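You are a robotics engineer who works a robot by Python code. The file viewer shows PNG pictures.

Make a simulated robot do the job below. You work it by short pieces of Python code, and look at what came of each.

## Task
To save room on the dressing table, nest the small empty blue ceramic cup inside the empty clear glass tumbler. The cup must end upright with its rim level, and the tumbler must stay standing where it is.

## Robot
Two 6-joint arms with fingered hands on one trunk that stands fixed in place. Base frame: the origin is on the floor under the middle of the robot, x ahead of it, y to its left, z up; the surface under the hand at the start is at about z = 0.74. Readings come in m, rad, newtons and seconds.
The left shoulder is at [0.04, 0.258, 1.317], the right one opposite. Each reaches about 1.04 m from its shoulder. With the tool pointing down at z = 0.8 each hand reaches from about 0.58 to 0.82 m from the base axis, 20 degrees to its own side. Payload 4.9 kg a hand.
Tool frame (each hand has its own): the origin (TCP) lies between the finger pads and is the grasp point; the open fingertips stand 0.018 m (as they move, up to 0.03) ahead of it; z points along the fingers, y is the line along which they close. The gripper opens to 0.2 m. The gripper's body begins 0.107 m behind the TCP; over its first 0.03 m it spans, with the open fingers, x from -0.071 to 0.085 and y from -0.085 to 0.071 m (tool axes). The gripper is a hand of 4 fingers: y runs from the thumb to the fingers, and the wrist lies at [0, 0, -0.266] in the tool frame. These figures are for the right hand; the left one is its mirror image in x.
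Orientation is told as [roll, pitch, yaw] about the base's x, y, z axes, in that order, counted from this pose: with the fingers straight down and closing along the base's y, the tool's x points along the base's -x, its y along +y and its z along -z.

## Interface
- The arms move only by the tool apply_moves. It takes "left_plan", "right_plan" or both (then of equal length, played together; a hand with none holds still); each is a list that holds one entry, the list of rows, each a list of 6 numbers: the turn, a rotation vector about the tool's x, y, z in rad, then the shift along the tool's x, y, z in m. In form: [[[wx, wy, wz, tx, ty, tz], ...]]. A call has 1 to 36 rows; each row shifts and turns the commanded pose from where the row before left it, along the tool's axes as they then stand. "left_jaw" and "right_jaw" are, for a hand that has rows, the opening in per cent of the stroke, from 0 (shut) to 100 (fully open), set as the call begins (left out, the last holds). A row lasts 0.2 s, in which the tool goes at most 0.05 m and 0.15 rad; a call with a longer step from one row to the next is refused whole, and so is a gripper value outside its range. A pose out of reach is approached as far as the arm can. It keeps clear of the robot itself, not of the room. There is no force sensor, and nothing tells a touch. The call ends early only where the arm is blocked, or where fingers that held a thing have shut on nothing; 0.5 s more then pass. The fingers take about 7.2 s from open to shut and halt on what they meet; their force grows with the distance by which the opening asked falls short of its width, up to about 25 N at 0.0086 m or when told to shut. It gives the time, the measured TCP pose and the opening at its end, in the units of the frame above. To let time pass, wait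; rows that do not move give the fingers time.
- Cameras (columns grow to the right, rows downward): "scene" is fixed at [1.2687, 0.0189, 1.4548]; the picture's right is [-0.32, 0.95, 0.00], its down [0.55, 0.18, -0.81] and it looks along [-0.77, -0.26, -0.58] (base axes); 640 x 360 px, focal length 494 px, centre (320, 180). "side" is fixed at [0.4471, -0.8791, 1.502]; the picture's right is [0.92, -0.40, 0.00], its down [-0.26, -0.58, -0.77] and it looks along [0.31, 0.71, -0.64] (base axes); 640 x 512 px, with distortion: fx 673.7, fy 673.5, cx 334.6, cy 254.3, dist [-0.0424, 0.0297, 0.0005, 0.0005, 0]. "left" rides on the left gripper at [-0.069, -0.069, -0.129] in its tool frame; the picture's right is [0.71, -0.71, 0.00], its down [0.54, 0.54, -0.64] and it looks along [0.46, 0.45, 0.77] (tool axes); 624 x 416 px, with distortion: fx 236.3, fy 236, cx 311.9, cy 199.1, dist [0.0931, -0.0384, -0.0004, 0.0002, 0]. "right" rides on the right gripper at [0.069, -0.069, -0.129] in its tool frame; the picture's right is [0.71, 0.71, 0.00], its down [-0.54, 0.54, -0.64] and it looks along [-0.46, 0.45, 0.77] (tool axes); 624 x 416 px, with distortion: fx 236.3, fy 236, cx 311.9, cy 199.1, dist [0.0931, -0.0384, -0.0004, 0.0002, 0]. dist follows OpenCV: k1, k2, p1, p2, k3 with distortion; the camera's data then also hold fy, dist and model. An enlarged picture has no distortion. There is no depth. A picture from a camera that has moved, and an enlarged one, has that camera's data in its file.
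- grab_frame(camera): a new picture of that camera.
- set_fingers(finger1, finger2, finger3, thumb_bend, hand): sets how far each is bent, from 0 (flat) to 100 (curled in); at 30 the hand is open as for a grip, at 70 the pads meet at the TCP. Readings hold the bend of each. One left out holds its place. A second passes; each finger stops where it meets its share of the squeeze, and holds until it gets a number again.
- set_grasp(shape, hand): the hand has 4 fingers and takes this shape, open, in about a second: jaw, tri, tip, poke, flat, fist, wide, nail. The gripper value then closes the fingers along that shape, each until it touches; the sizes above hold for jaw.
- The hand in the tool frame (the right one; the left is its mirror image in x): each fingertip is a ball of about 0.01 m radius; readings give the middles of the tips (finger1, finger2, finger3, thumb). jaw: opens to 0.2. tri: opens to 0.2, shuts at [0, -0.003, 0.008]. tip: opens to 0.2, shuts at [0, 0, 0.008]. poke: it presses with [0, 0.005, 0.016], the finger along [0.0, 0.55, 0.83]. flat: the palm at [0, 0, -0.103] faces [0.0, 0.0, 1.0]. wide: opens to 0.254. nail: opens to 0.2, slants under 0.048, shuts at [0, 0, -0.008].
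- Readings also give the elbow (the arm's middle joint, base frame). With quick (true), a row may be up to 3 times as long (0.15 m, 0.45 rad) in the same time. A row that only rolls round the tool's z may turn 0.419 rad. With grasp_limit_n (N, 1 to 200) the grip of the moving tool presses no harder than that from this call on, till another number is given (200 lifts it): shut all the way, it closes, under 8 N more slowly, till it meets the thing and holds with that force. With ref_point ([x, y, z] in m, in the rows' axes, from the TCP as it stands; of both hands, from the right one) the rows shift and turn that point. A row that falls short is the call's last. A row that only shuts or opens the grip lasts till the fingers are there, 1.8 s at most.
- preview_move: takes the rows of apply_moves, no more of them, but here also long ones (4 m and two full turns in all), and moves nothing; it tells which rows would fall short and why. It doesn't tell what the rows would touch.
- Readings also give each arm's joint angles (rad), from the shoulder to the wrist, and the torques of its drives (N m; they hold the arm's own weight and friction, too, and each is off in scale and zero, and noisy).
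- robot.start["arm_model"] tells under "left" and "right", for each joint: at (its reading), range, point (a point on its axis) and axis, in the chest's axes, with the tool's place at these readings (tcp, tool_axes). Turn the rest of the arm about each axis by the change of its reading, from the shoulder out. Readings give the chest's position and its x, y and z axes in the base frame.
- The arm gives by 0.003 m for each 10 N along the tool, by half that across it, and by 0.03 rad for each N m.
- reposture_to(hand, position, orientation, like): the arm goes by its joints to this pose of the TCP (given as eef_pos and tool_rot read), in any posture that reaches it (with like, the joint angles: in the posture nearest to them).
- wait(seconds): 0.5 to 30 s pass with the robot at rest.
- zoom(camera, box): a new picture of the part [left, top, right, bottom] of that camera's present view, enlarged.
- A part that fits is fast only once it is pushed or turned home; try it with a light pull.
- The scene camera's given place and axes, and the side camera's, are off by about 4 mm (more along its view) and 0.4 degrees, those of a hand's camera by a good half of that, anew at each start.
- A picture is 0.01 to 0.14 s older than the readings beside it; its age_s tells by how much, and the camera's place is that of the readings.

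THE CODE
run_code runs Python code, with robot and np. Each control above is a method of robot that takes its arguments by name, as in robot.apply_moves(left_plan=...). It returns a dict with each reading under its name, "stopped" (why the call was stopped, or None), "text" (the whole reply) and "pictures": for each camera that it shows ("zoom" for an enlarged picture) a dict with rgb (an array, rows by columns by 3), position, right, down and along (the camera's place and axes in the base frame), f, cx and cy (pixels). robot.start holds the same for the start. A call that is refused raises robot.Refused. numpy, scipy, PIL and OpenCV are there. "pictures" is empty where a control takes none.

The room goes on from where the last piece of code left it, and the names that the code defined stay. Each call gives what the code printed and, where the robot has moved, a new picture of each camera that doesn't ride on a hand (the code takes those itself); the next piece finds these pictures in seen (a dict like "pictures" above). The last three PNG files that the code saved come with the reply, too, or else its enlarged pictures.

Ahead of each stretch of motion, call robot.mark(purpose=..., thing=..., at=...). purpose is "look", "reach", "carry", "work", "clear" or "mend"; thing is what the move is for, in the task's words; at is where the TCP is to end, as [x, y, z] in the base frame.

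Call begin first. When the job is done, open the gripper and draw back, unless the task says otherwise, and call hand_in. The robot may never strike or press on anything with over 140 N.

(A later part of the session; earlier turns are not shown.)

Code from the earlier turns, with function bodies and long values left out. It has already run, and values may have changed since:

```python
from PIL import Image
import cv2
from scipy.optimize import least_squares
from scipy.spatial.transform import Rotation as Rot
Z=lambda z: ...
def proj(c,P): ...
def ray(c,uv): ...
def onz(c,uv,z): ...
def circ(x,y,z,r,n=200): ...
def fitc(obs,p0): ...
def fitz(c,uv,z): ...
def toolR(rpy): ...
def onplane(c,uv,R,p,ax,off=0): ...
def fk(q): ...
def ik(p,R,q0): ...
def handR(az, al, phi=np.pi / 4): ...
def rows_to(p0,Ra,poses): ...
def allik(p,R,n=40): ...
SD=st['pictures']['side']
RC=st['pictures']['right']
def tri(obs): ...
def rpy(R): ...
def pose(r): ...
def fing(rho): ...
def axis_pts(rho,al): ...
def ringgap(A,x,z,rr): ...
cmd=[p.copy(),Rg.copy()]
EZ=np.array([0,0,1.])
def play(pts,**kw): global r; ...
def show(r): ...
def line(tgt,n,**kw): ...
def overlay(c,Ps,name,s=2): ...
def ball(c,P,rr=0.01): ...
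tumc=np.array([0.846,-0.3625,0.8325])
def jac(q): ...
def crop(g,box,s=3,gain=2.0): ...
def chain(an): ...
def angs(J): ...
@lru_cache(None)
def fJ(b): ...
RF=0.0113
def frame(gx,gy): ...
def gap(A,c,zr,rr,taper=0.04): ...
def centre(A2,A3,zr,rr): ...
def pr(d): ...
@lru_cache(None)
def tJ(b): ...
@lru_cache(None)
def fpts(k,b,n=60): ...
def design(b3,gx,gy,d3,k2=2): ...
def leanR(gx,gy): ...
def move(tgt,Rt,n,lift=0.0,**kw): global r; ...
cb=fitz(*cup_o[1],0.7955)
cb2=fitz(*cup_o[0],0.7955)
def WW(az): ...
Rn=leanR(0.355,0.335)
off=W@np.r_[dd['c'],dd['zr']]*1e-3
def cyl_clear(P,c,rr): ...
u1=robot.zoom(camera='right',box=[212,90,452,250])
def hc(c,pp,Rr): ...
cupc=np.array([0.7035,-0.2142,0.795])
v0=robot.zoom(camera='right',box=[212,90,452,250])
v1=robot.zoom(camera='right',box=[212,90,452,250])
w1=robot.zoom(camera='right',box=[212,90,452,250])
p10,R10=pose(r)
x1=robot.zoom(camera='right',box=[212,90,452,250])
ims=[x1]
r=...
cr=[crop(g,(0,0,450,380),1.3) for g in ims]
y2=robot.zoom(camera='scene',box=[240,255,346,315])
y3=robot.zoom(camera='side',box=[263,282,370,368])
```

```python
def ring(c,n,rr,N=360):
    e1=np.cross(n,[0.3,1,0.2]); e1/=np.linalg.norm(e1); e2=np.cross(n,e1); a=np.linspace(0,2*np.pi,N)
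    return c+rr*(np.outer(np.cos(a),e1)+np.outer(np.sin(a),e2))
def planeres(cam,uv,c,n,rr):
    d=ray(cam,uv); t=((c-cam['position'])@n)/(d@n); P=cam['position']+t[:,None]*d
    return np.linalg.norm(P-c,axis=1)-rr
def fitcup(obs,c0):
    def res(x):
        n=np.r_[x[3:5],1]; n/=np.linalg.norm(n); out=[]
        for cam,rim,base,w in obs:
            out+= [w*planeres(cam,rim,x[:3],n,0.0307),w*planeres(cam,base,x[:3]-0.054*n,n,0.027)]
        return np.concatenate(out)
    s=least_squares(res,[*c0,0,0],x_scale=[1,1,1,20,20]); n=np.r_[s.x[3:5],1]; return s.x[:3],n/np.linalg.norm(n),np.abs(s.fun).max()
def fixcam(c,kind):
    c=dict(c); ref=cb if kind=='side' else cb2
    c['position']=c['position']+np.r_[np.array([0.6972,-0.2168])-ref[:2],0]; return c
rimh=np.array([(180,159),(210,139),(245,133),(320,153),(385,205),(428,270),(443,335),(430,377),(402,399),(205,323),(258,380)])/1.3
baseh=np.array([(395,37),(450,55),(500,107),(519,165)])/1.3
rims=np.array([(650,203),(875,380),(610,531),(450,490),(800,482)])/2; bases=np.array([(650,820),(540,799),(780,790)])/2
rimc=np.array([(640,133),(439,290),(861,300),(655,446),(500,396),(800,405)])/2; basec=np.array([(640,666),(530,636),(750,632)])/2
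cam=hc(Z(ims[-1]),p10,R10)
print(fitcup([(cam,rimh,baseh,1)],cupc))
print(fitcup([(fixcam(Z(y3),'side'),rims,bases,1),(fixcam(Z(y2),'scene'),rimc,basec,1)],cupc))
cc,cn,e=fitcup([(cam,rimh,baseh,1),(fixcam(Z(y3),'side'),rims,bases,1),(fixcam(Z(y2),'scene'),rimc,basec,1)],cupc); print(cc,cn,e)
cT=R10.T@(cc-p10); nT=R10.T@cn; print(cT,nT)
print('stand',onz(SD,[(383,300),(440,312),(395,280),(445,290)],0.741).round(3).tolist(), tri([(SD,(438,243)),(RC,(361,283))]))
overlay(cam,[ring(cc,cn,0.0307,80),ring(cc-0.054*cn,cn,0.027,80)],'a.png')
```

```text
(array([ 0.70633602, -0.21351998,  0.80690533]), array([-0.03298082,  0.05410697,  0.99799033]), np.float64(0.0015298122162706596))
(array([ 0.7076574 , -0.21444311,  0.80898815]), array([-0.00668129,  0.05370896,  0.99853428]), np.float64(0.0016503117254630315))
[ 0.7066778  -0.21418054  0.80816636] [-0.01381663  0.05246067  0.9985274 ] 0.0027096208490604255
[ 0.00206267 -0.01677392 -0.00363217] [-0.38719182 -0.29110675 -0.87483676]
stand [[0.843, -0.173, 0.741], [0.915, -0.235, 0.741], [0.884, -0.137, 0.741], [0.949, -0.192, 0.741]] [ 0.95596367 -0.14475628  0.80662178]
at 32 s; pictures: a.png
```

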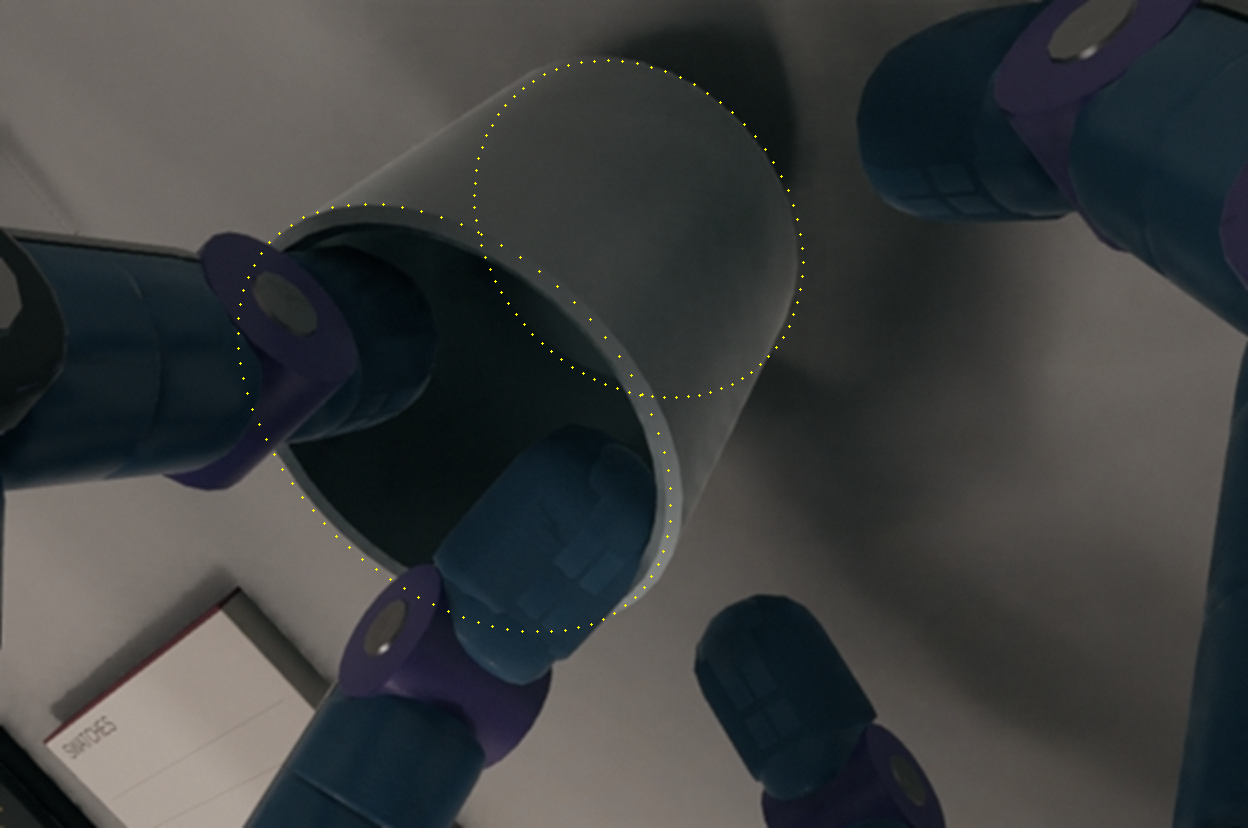

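```python
tD=onplane(cam,[(142,152)],R10,p10,0,0.0115)[0]; fD=onplane(cam,[(192,314)],R10,p10,1,-0.0100)[0]; print(tD,fD,tJ(60.3),fJ(79.5))
def poly(P,n=50): return np.vstack([np.linspace(P[i],P[i+1],n) for i in range(len(P)-1)])
TH=poly(np.array([[0,-0.0301,0.0059],[0,-0.0445,-0.017],[0,-0.071,-0.047]]))
F3=poly(np.array([[0.0095,0.0013,-0.009],[-0.0135,0.001,-0.0215],[-0.043,0.0006,-0.048]]))
Q=Rot.from_rotvec(np.cross(cn,EZ)).as_matrix(); Rc=Q@cmd[1]; offc=Rc@cT; print('off',offc)
A2=TH@Rc.T-offc; A3=F3@Rc.T-offc
for h in (0.018,0.022,0.026,0.03):
    print(h,[round(gap(A,np.zeros(2),h,0.0375)[0]*1e3,1) for A in (A2,A3)],centre(A2,A3,h,0.0375))
for k,b_ in ((1,47),(2,53)):
    A=fpts(k,b_)@Rc.T-offc; low=A[A[:,2]<0.035]; print(k,A[0].round(4),np.linalg.norm(low[:,:2],axis=1).min()-RF,A[:,2].min()-RF)
print('thumb pip',A2[-1],'f3 pip',A3[-1])
```

```text
[ 0.0115     -0.04535413 -0.0191311 ] [-0.01434742 -0.01       -0.01973261] [[ 0.07138164 -0.04673872]
 [ 0.04739943 -0.01535236]
 [ 0.03425     0.008     ]] [[ 0.04286275 -0.04761921]
 [ 0.01379939 -0.02086906]
 [-0.00996707 -0.00848377]]
off [ 0.00823148 -0.01335809  0.00725367]
0.018 [np.float64(2.6), np.float64(-0.0)] (array([0.00143148, 0.00239162]), np.float64(0.0013949199634692346))
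0.022 [np.float64(0.6), np.float64(-1.7)] (array([0.00188583, 0.00230242]), np.float64(-0.00041135177413717186))
0.026 [np.float64(-1.4), np.float64(-3.4)] (array([0.00232204, 0.00220415]), np.float64(-0.0022355641657951907))
0.03 [np.float64(-3.5), np.float64(-5.1)] (array([0.00269304, 0.00207897]), np.float64(-0.0040897641259193505))
1 [-0.0434 -0.0345 -0.0403] 0.044170713455337095 -0.05157050763196915
2 [-0.0393  0.0502 -0.0295] 0.05248523279484823 -0.040793691812966736
thumb pip [ 0.01665784 -0.03969721  0.05451733] f3 pip [-0.00655097  0.04047029  0.0511883 ]
at 32 s; pictures: none, as the robot has not moved
```

```python
ss=lambda x:(lambda y:y*y*(3-2*y))(np.clip(x,0,1))
tumc=np.array([0.846,-0.363,0.8325])
tgt=tumc+np.array([-0.0015,-0.002,0.054+0.014])-offc
robot.mark(purpose='carry',thing='small blue ceramic cup',at=(tumc+np.array([-0.0015,-0.002,-0.024])-offc).tolist())
rv=Rot.from_matrix(cmd[1].T@Rc).as_rotvec(); dl=tgt-cmd[0]; poses=[]
for s in np.linspace(0,1,18)[1:]:
    hx=ss((s-0.1)/0.9); poses.append((cmd[0]+dl*np.array([hx,hx,ss(s/0.6)]),cmd[1]@Rot.from_rotvec(rv*ss(s)).as_matrix()))
cl=min(cyl_clear(ring(pp+Rr@(cT-0.054*nT),Rr@nT,0.03),tumc,0.04)+RF for pp,Rr in poses); print('clear',cl); assert cl>0.01
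rows=rows_to(cmd[0],cmd[1],poses)
pv=robot.preview_move(right_plan=[rows+rows_to(tgt,Rc,[(tgt-0.1*EZ,Rc)])]); print(pv['text']); assert 'every row is in reach' in pv['text']
r=robot.apply_moves(right_plan=[rows]); cmd[0],cmd[1]=poses[-1]; show(r)
p11,R11=pose(r)
a1=robot.zoom(camera='right',box=[230,20,500,230])
a2=robot.zoom(camera='scene',box=[90,235,250,360])
a3=robot.zoom(camera='side',box=[370,270,530,410])
```

```text
clear 0.013915175699092548
every row is in reach
right fingertips at the last pose, as now bent (base frame): [[0.801, -0.399, 0.76], [0.805, -0.315, 0.771], [0.826, -0.358, 0.797], [0.859, -0.371, 0.797]]
stopped None t 35.9 cmd [ 0.8363 -0.3516  0.8932]
  eef_pos [0.8357, -0.3523, 0.8914]
  tool_rot [-0.317, -0.395, 0.893]
  shape fingers
  bend [47.0, 53.0, 79.0, 60.0]
  fingertips [[0.0668, -0.0006, 0.0081], [-0.0001, 0.0529, 0.0079], [0.0089, 0.0001, -0.0095], [0.0003, -0.0348, 0.0079]]
  joint angles [0.766, 0.192, 0.0, 1.004, 0.737, -1.541, -2.059]
  joint torques [28.78, 3.95, 0.82, 13.31, 0.07, 0.94, 0.03]
at 36 s; pictures: scene, side, 113_zoom.png, 114_zoom.png, 115_zoom.png
```

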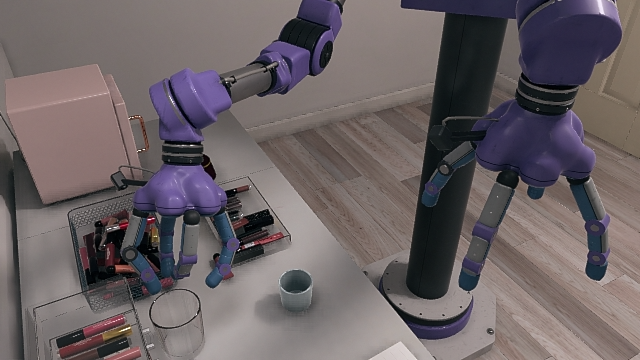

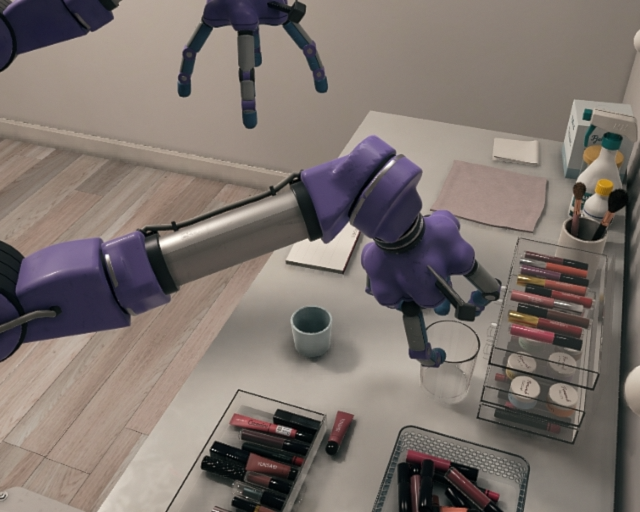

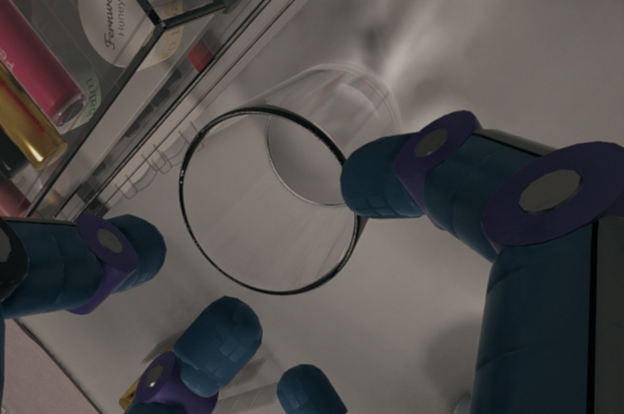

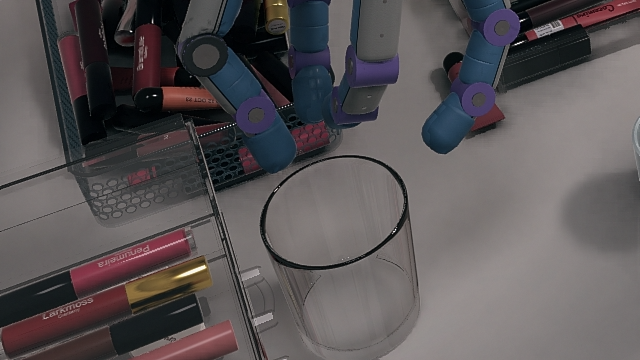

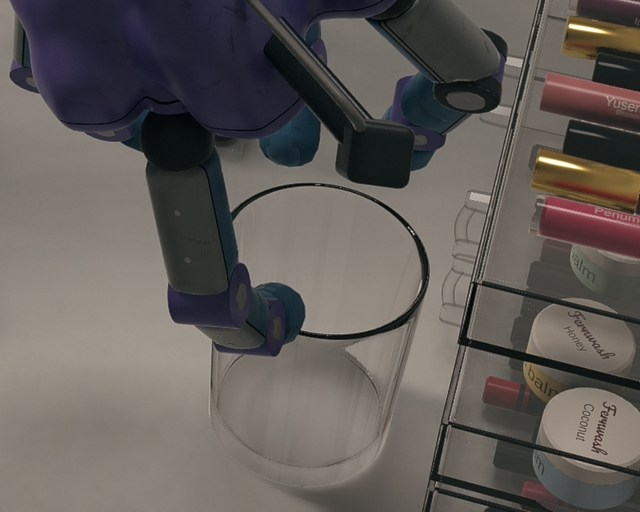

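```python
fr=robot.zoom(camera='right',box=[212,90,452,250])
b2=robot.zoom(camera='scene',box=[255,255,335,320]); b3=robot.zoom(camera='side',box=[255,290,365,378])
def edges(g): 
    gr=cv2.GaussianBlur(np.clip(Z(g)['rgb'].astype(float)*2.5,0,255).astype(np.uint8),(0,0),1.0); return cv2.Canny(gr,25,60)
E=cv2.resize(edges(fr)[:414,:400],None,fx=1.6,fy=1.6,interpolation=cv2.INTER_NEAREST)>0
out=[]
for g in (v1,w1,x1,fr):
    im=crop(g,(0,0,400,414),1.6); im[E]=(255,255,0); out.append(im)
Image.fromarray(np.vstack([np.hstack(out[:2]),np.hstack(out[2:])])).save('a.png')
Image.fromarray(Z(b2)['rgb']).save('b.png');Image.fromarray(Z(b3)['rgb']).save('c.png')
tu=[(179,185),(262,104),(285,295),(340,270),(212,262),(205,127),(330,138),(360,220)]
for z in (0.828,0.83,0.8325,0.835): print(z,fitz(hc(Z(a1),p11,R11),tu,z).round(4))
print(fk(r['right_joint angles'])[0])
```

```text
0.828 [ 0.8461 -0.3639  0.0402]
0.83 [ 0.8453 -0.365   0.0397]
0.8325 [ 0.8443 -0.3665  0.0391]
0.835 [ 0.8434 -0.3679  0.0385]
[ 0.8359595  -0.3520595   0.89290057]
at 36 s; pictures: a.png, b.png, c.png
```

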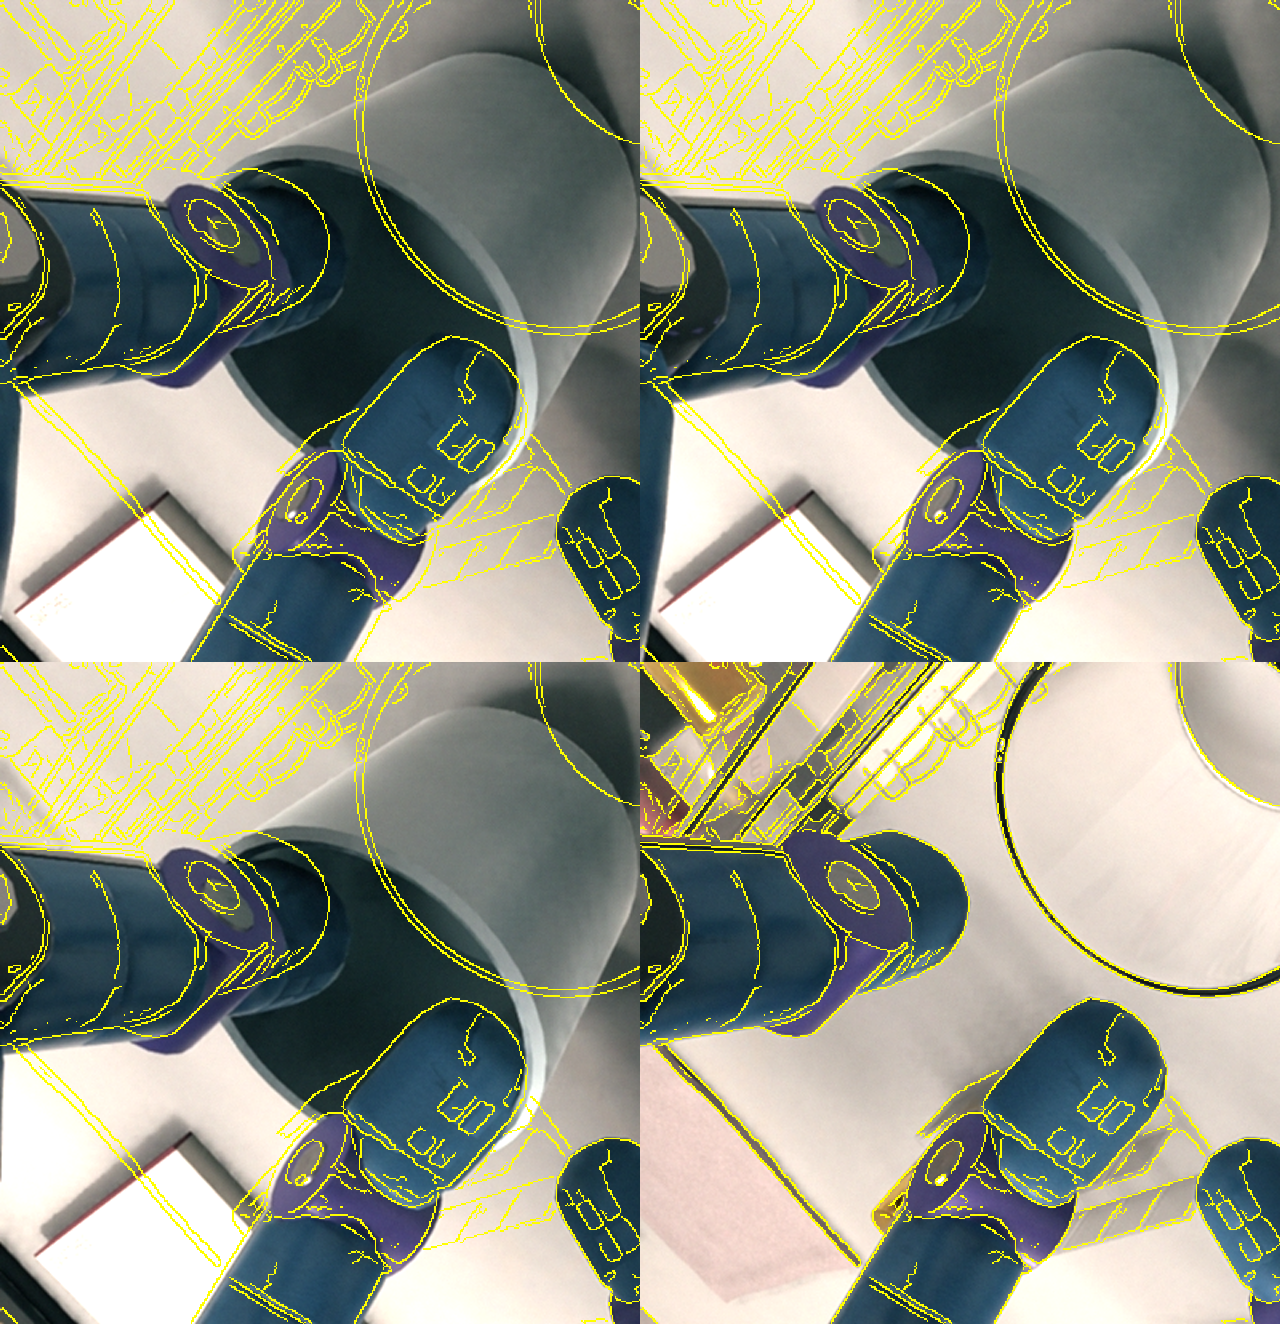

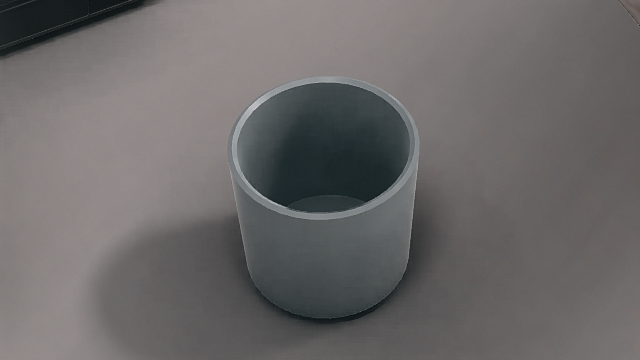

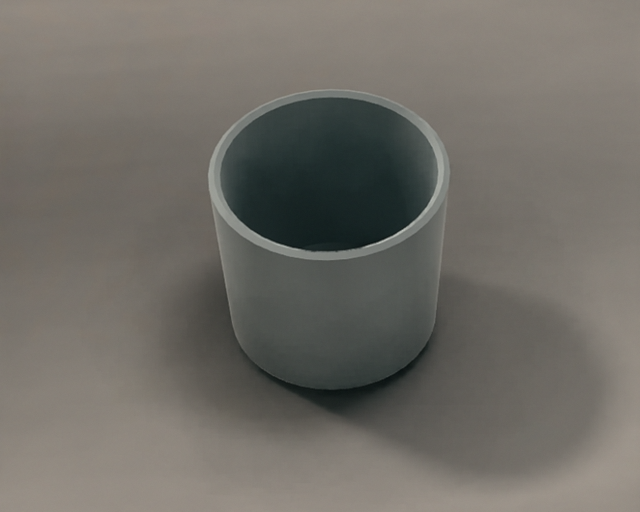

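```python
RF=0.0103
print(A2[0],A2[49],A3[0],A3[49])
c_,g_=centre(A2,A3,0,0.0278); print(c_,g_,gap(A2,c_,0,0.0278),gap(A3,c_,0,0.0278))
print(gap(A2,np.zeros(2),0,0.0278),gap(A3,np.zeros(2),0,0.0278))
def track(g,ref,box):
    a=cv2.cvtColor(Z(ref)['rgb'],cv2.COLOR_RGB2GRAY).astype(np.float32); b=cv2.cvtColor(Z(g)['rgb'],cv2.COLOR_RGB2GRAY).astype(np.float32)
    T=cv2.resize(a[box[1]:box[3],box[0]:box[2]],None,fx=4,fy=4,interpolation=cv2.INTER_CUBIC); m=70
    x0,y0=max(box[0]-m,0),max(box[1]-m,0); S=cv2.resize(b[y0:box[3]+m,x0:box[2]+m],None,fx=4,fy=4,interpolation=cv2.INTER_CUBIC)
    _,v,_,l=cv2.minMaxLoc(cv2.matchTemplate(S,T,cv2.TM_CCOEFF_NORMED)); return (l[0]/4+x0-box[0],l[1]/4+y0-box[1],round(v,2))
boxes=dict(tDIP=(112,118,156,162),fDIP=(174,294,208,332),fpad=(255,258,315,320))
for nm,g in (('u1',u1),('v0',v0),('v1',v1),('w1',w1),('x1',x1),('x1+',ims[1]),('x1++',ims[2]),('x1+++',ims[3])):
    print(nm,{k:track(g,fr,b_) for k,b_ in boxes.items()})
print([track(g,x1,(270,130,345,230)) for g in ims])
out=[crop(g,(60,40,400,400),1.8) for g in (v0,v1,w1,x1)]
Image.fromarray(np.vstack([np.hstack(out[:2]),np.hstack(out[2:])])).save('a.png')
```

```text
[ 0.01456573 -0.0068508  -0.00368883] [ 0.01327522 -0.01879333  0.02054918] [-0.01885048  0.00662131 -0.00340757] [-0.01129216  0.02186046  0.01649168]
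[-0.00205048 -0.0006213 ] -0.0009343659105349577 (np.float64(-0.0009343659105349577), np.float64(10.783885891877617), 0, array([ 0.87777991, -0.47906411])) (np.float64(-0.0009309888741816097), np.float64(2.291831180523293), np.float64(-0.003407565134164004), array([-0.91829968,  0.39588596]))
(np.float64(0.00045685654022258916), np.float64(12.057369803958068), 0, array([ 0.82461304, -0.56569721])) (np.float64(-0.002615852238740387), np.float64(2.291831180523293), np.float64(-0.003407565134164004), array([-0.9434888 ,  0.33140441]))
u1 {'tDIP': (58.75, 46.25, 0.9), 'fDIP': (0.25, -0.5, 0.93), 'fpad': (-0.5, -1.0, 0.91)}
v0 {'tDIP': (58.5, 46.5, 0.87), 'fDIP': (0.25, -0.5, 0.91), 'fpad': (-50.5, 70.0, 0.79)}
v1 {'tDIP': (12.75, 10.0, 0.87), 'fDIP': (-5.5, -2.0, 0.91), 'fpad': (-6.25, -1.5, 0.85)}
w1 {'tDIP': (17.5, 11.25, 0.89), 'fDIP': (-1.25, -2.25, 0.92), 'fpad': (-2.0, -3.75, 0.87)}
x1 {'tDIP': (9.0, 11.75, 0.9), 'fDIP': (4.0, 0.75, 0.93), 'fpad': (3.5, 2.25, 0.9)}
x1+ {'tDIP': (9.0, 11.75, 0.9), 'fDIP': (4.0, 0.75, 0.93), 'fpad': (3.75, 2.0, 0.9)}
x1++ {'tDIP': (9.0, 11.75, 0.9), 'fDIP': (4.0, 0.75, 0.94), 'fpad': (3.5, 2.25, 0.9)}
x1+++ {'tDIP': (9.0, 11.75, 0.9), 'fDIP': (4.0, 0.75, 0.93), 'fpad': (3.5, 2.25, 0.9)}
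[(0.0, 0.0, 1.0), (0.0, 0.0, 1.0), (0.0, 0.0, 1.0), (0.0, 0.0, 1.0)]
at 36 s; pictures: a.png
```

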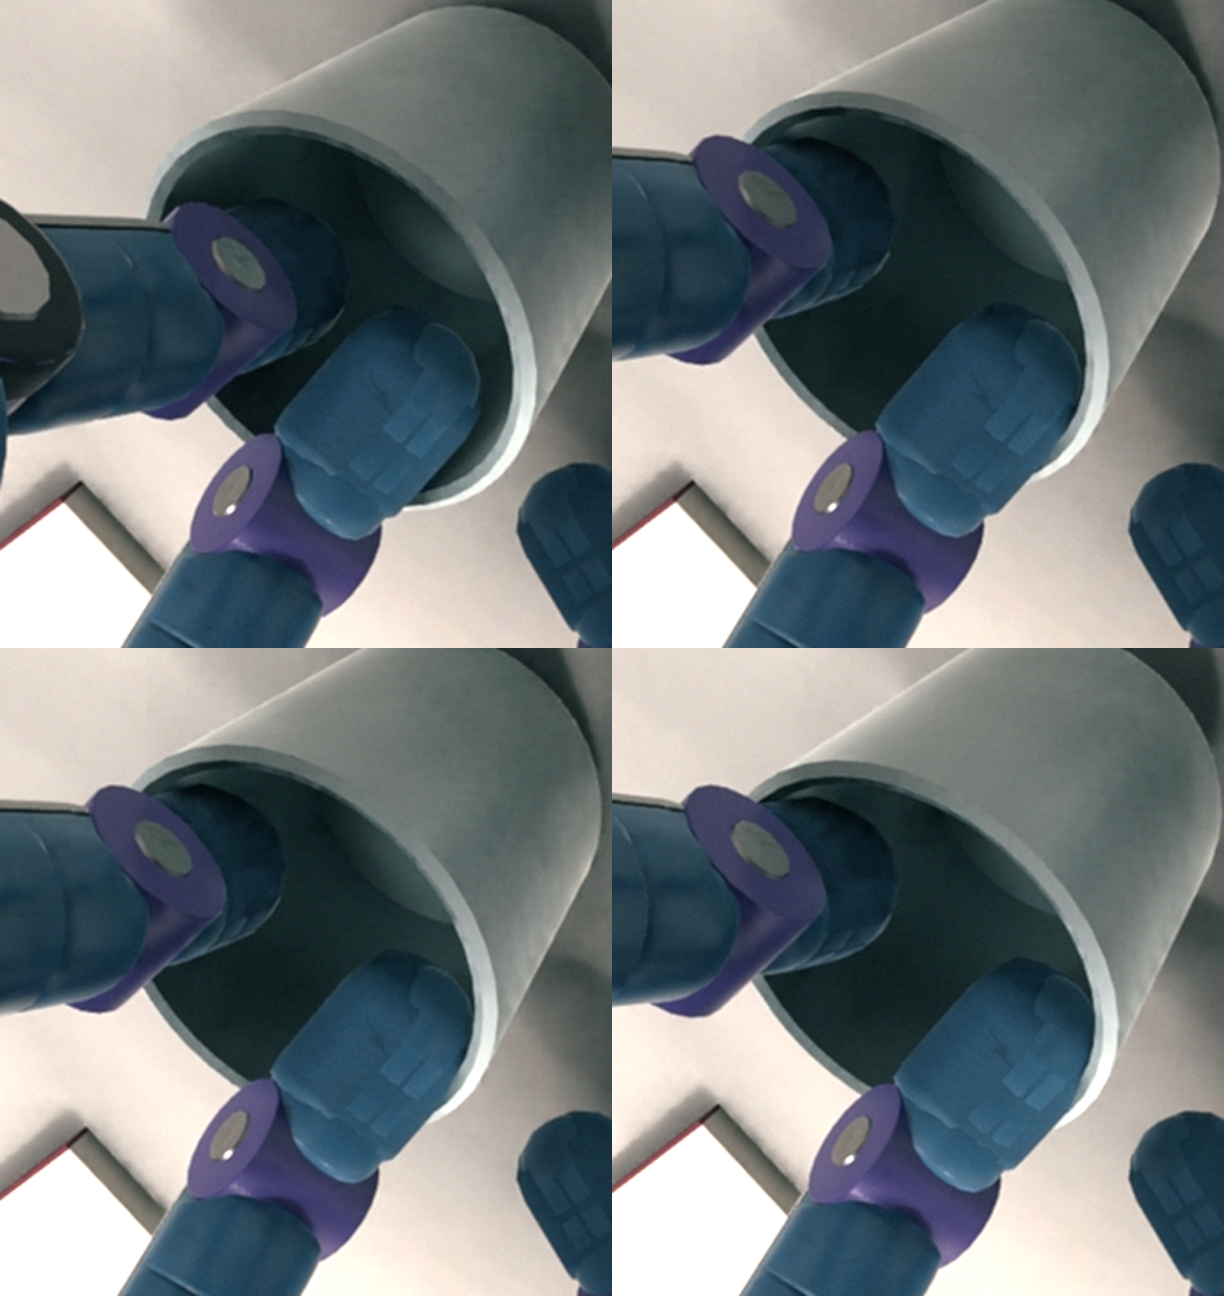

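```python
ca=fitz(Z(b3),[(208,175),(450,175),(331,89),(327,260)],0.7955); ca2=fitz(Z(b2),[(227,149),(420,143),(326,75),(322,220)],0.7955); print(ca-cb,ca2-cb2)
cupc=np.array([0.6972,-0.2168,0.795]); cupc[:2]+=((ca-cb)[:2]+(ca2-cb2)[:2])/2; print(cupc)
tgt=cupc-off-0.0015*EZ+0.0005*np.array([1,0,0])
robot.mark(purpose='mend',thing='small blue ceramic cup',at=tgt.tolist())
bends={1:47,2:53,3:79.5,4:66}
rv=Rot.from_matrix(cmd[1].T@Rn).as_rotvec(); dl=tgt-cmd[0]; poses=[]
for s in np.linspace(0,1,19)[1:]:
    hx=ss(s/0.68); poses.append((cmd[0]+dl*np.array([hx,hx,ss((s-0.2)/0.8)]),cmd[1]@Rot.from_rotvec(rv*ss(s/0.68)).as_matrix()))
def wall_clear(P,c,rr):
    dr=np.abs(np.linalg.norm(P[:,:2]-c[:2],axis=1)-rr); return np.hypot(dr,np.maximum(P[:,2]-c[2],0)).min()-0.0113-0.0015
cl=np.array([[wall_clear(pp+fpts(k,b_)@Rr.T,c0,rr) for k,b_ in bends.items() for c0,rr in ((cupc,0.0293),(tumc,0.0385))] for pp,Rr in poses]); print((cl.min(0)*1e3).round(1))
assert cl.min()>0
r=robot.set_fingers(thumb_bend=66,hand='right')
rows=rows_to(cmd[0],cmd[1],poses)
pv=robot.preview_move(right_plan=[rows]); print(pv['text']); assert 'every row is in reach' in pv['text']
r=robot.apply_moves(right_plan=[rows]); cmd[0],cmd[1]=poses[-1]; show(r)
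c0=robot.zoom(camera='right',box=[212,90,452,250])
c2=robot.zoom(camera='scene',box=[225,220,365,320])
c3=robot.zoom(camera='side',box=[245,275,375,379])
```

```text
[ 3.81991291e-03  2.98151021e-03 -8.92562460e-05] [0.00403132 0.0027827  0.00025284]
[ 0.70112562 -0.21391789  0.795     ]
[11.7 21.3 18.6 35.1 -0.2 51.8  4.5 47.2]
Traceback (most recent call last):
  File "code44", line 12, in <module>
    assert cl.min()>0
           ^^^^^^^^^^
AssertionError
at 36 s; pictures: none, as the robot has not moved
```

```python
tgt=cupc-off-0.0015*EZ+0.0022*np.array([0.97,-0.1,0])
robot.mark(purpose='mend',thing='small blue ceramic cup',at=tgt.tolist())
dl=tgt-cmd[0]; poses=[]
for s in np.linspace(0,1,19)[1:]:
    hx=ss(s/0.68); poses.append((cmd[0]+dl*np.array([hx,hx,ss((s-0.2)/0.8)]),cmd[1]@Rot.from_rotvec(rv*ss(s/0.68)).as_matrix()))
cl=np.array([[wall_clear(pp+fpts(k,b_)@Rr.T,c0,rr) for k,b_ in bends.items() for c0,rr in ((cupc,0.0293),(tumc,0.0385))] for pp,Rr in poses]); print((cl.min(0)*1e3).round(1))
assert cl.min()>0
r=robot.set_fingers(thumb_bend=66,hand='right')
rows=rows_to(cmd[0],cmd[1],poses)
pv=robot.preview_move(right_plan=[rows]); print(pv['text']); assert 'every row is in reach' in pv['text']
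r=robot.apply_moves(right_plan=[rows]); cmd[0],cmd[1]=poses[-1]; show(r)
e0=robot.zoom(camera='right',box=[212,90,452,250])
e2=robot.zoom(camera='scene',box=[225,220,365,320])
e3=robot.zoom(camera='side',box=[245,275,375,379])
```

```text
[10.7 21.3 17.5 35.1  0.8 51.8  2.9 47.1]
every row is in reach
right fingertips at the last pose, as now bent (base frame): [[0.663, -0.25, 0.756], [0.667, -0.165, 0.763], [0.688, -0.208, 0.792], [0.715, -0.214, 0.787]]
stopped None t 40.9 cmd [ 0.6977 -0.2008  0.7871]
  eef_pos [0.6967, -0.2011, 0.7873]
  tool_rot [-0.361, -0.364, 0.91]
  shape fingers
  bend [47.0, 53.0, 79.0, 66.0]
  fingertips [[0.0668, -0.0006, 0.0081], [-0.0001, 0.0529, 0.0079], [0.0089, 0.0003, -0.0083], [-0.0003, -0.0193, 0.008]]
  joint angles [0.276, -0.105, 0.0, 1.503, 0.38, -1.511, -1.967]
  joint torques [19.87, -2.25, 1.14, 12.96, 0.1, 0.72, 0.12]
at 41 s; pictures: scene, side, 123_zoom.png, 124_zoom.png, 125_zoom.png
```

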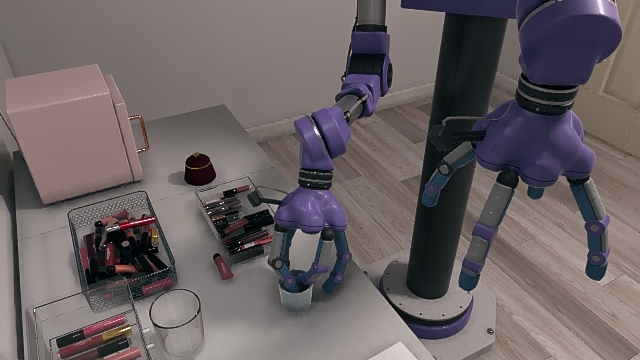

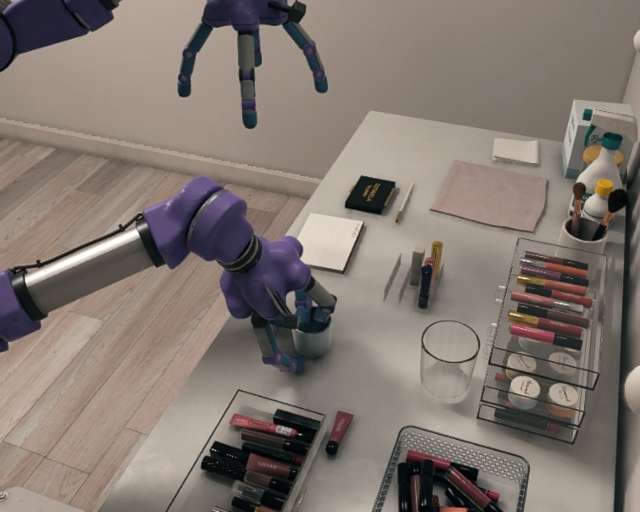

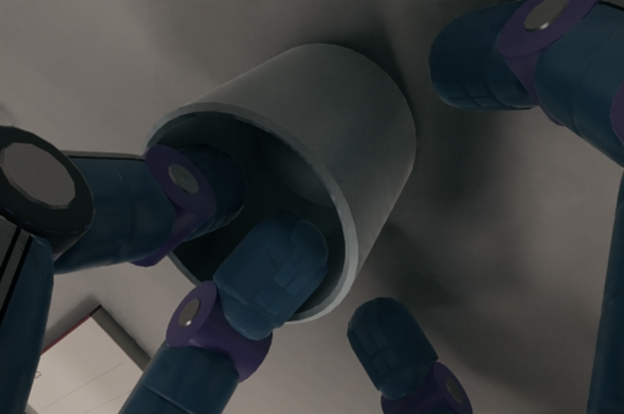

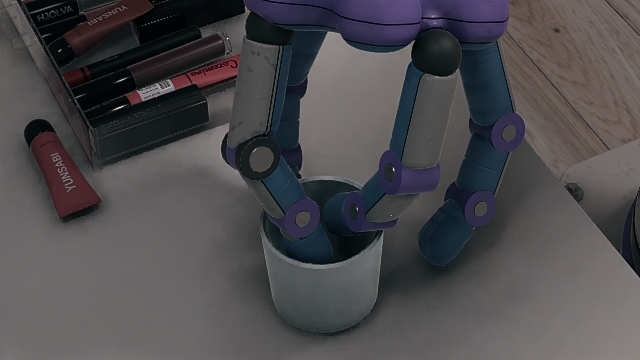

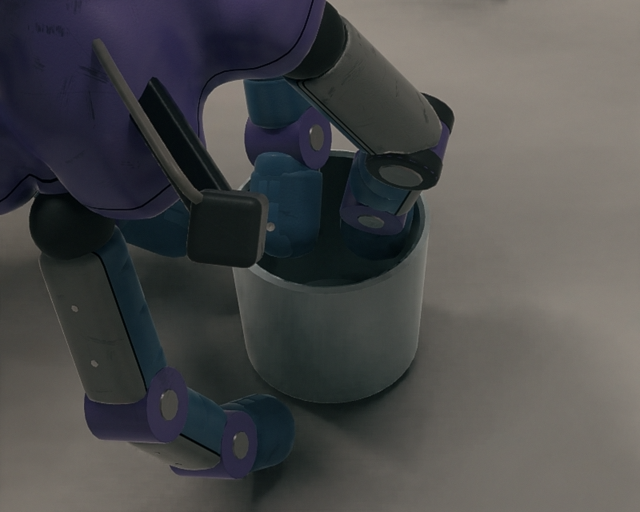

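```python
log=[]
def sample(tag=''):
    g=robot.zoom(camera='right',box=[212,90,452,250]); log.append(g)
    print(tag,r['time'],r['right_bend'][2:],r['right_fingertips'][2:],'tq',[r['right_joint torques'][i] for i in (0,3,5)],'thumb',track(g,x1,(122,128,166,176)),'f3',track(g,fr,boxes['fDIP']),'cup',track(g,x1,(230,100,345,230)),track(g,x1,(280,20,405,160)))
    return g
def sheet(gs,name='a.png'):
    out=[crop(g,(0,0,440,380),1.0) for g in gs]
    while len(out)%3: out.append(out[0]*0)
    Image.fromarray(np.vstack([np.hstack(out[i:i+3]) for i in range(0,len(out),3)])).save(name)
robot.mark(purpose='reach',thing='small blue ceramic cup',at=cmd[0].tolist())
r=robot.set_fingers(thumb_bend=58.5,hand='right'); sample()
for i in range(4):
    r=robot.wait(seconds=0.5); sample()
sheet(log)
```

```text
42.2 [78.0, 57.0] [[0.0072, -0.0043, -0.0063], [0.0, -0.0387, 0.0071]] tq [19.33, 12.17, 0.81] thumb (-34.0, -26.0, 0.91) f3 (-19.0, -7.75, 0.88) cup (-25.25, -28.5, 0.98) (-26.25, -14.25, 0.76)
 42.7 [78.0, 58.0] [[0.0072, -0.0043, -0.0063], [0.0005, -0.0381, 0.0071]] tq [18.14, 11.9, 0.74] thumb (-27.0, -23.0, 0.93) f3 (-17.75, -7.0, 0.9) cup (-23.75, -30.5, 0.98) (-25.0, -10.75, 0.74)
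 43.2 [78.0, 58.0] [[0.0072, -0.0043, -0.0063], [0.0005, -0.0381, 0.0071]] tq [18.17, 11.54, 0.53] thumb (-27.0, -23.0, 0.93) f3 (-17.75, -7.0, 0.9) cup (-23.75, -30.75, 0.98) (-24.75, -10.25, 0.73)
 43.7 [78.0, 58.0] [[0.0072, -0.0043, -0.0063], [0.0005, -0.0381, 0.0071]] tq [18.07, 11.36, 0.61] thumb (-27.0, -23.0, 0.93) f3 (-17.75, -7.0, 0.89) cup (-23.75, -30.75, 0.98) (-25.0, -10.5, 0.73)
 44.2 [78.0, 58.0] [[0.0072, -0.0043, -0.0063], [0.0005, -0.0381, 0.0071]] tq [18.25, 11.72, 0.57] thumb (-27.0, -23.0, 0.93) f3 (-17.75, -7.0, 0.89) cup (-23.75, -30.75, 0.98) (-25.0, -10.5, 0.73)
at 44 s; pictures: scene, side, a.png
```

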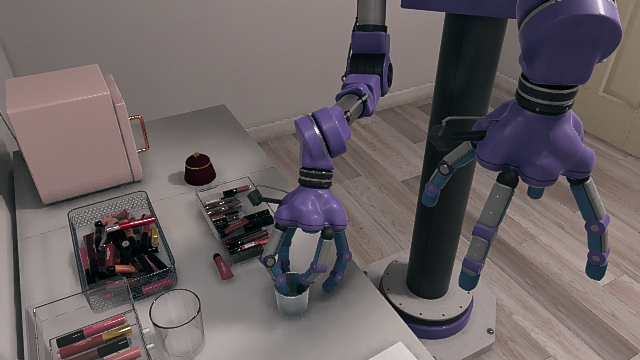

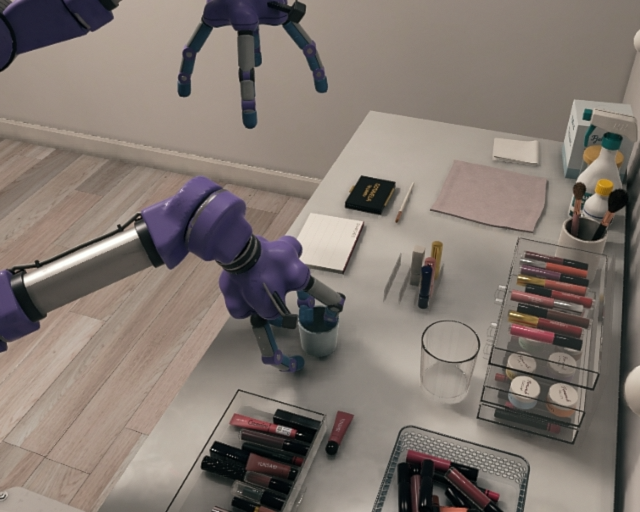

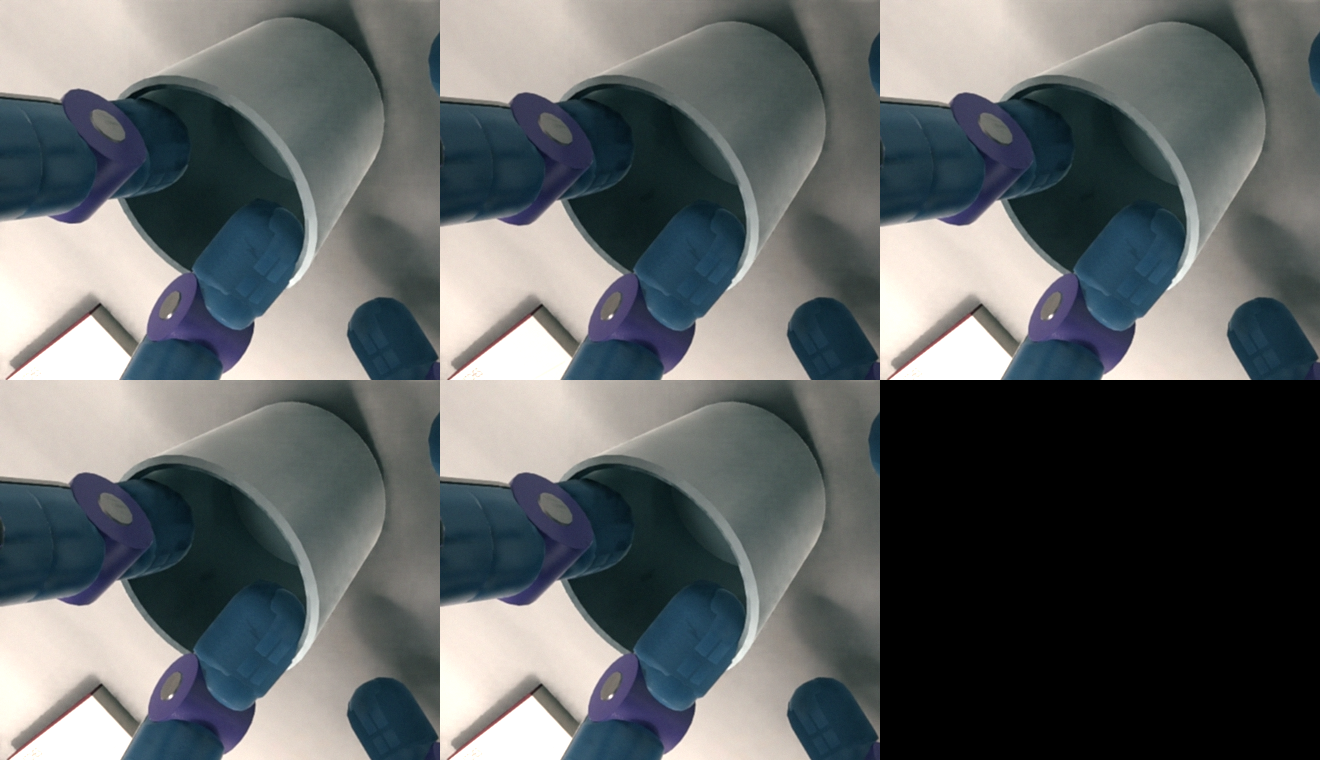

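```python
robot.mark(purpose='carry',thing='small blue ceramic cup',at=(tumc-0.024*EZ-off).tolist())
line(cmd[0]+0.006*EZ,2); sample()
p12,R12=pose(r)
y2=robot.zoom(camera='scene',box=[240,258,346,318]); y3=robot.zoom(camera='side',box=[263,282,370,368])
Image.fromarray(crop(log[-1],(0,0,624,414),2)).save('a.png')
Image.fromarray(crop(y2,(0,0,640,360),2,1.3)).save('b.png');Image.fromarray(crop(y3,(0,0,640,512),2,1.3)).save('c.png')
```

```text
stopped None t 45.1 cmd [ 0.6977 -0.2008  0.7931]
  eef_pos [0.698, -0.2006, 0.7914]
  tool_rot [-0.362, -0.365, 0.909]
  shape fingers
  bend [47.0, 53.0, 78.0, 58.0]
  fingertips [[0.0668, -0.0006, 0.0081], [-0.0001, 0.0529, 0.0079], [0.007, -0.0048, -0.0074], [0.0005, -0.0381, 0.0071]]
  joint angles [0.279, -0.105, 0.0, 1.513, 0.389, -1.529, -1.96]
  joint torques [21.19, -2.43, 1.25, 13.38, 0.03, 0.82, 0.03]
 45.1 [78.0, 58.0] [[0.007, -0.0048, -0.0074], [0.0005, -0.0381, 0.0071]] tq [21.19, 13.38, 0.82] thumb (-25.0, -21.25, 0.93) f3 (-15.5, -6.0, 0.91) cup (-23.25, -27.0, 0.98) (-10.0, -8.5, 0.87)
at 45 s; pictures: scene, side, a.png, b.png, c.png
```

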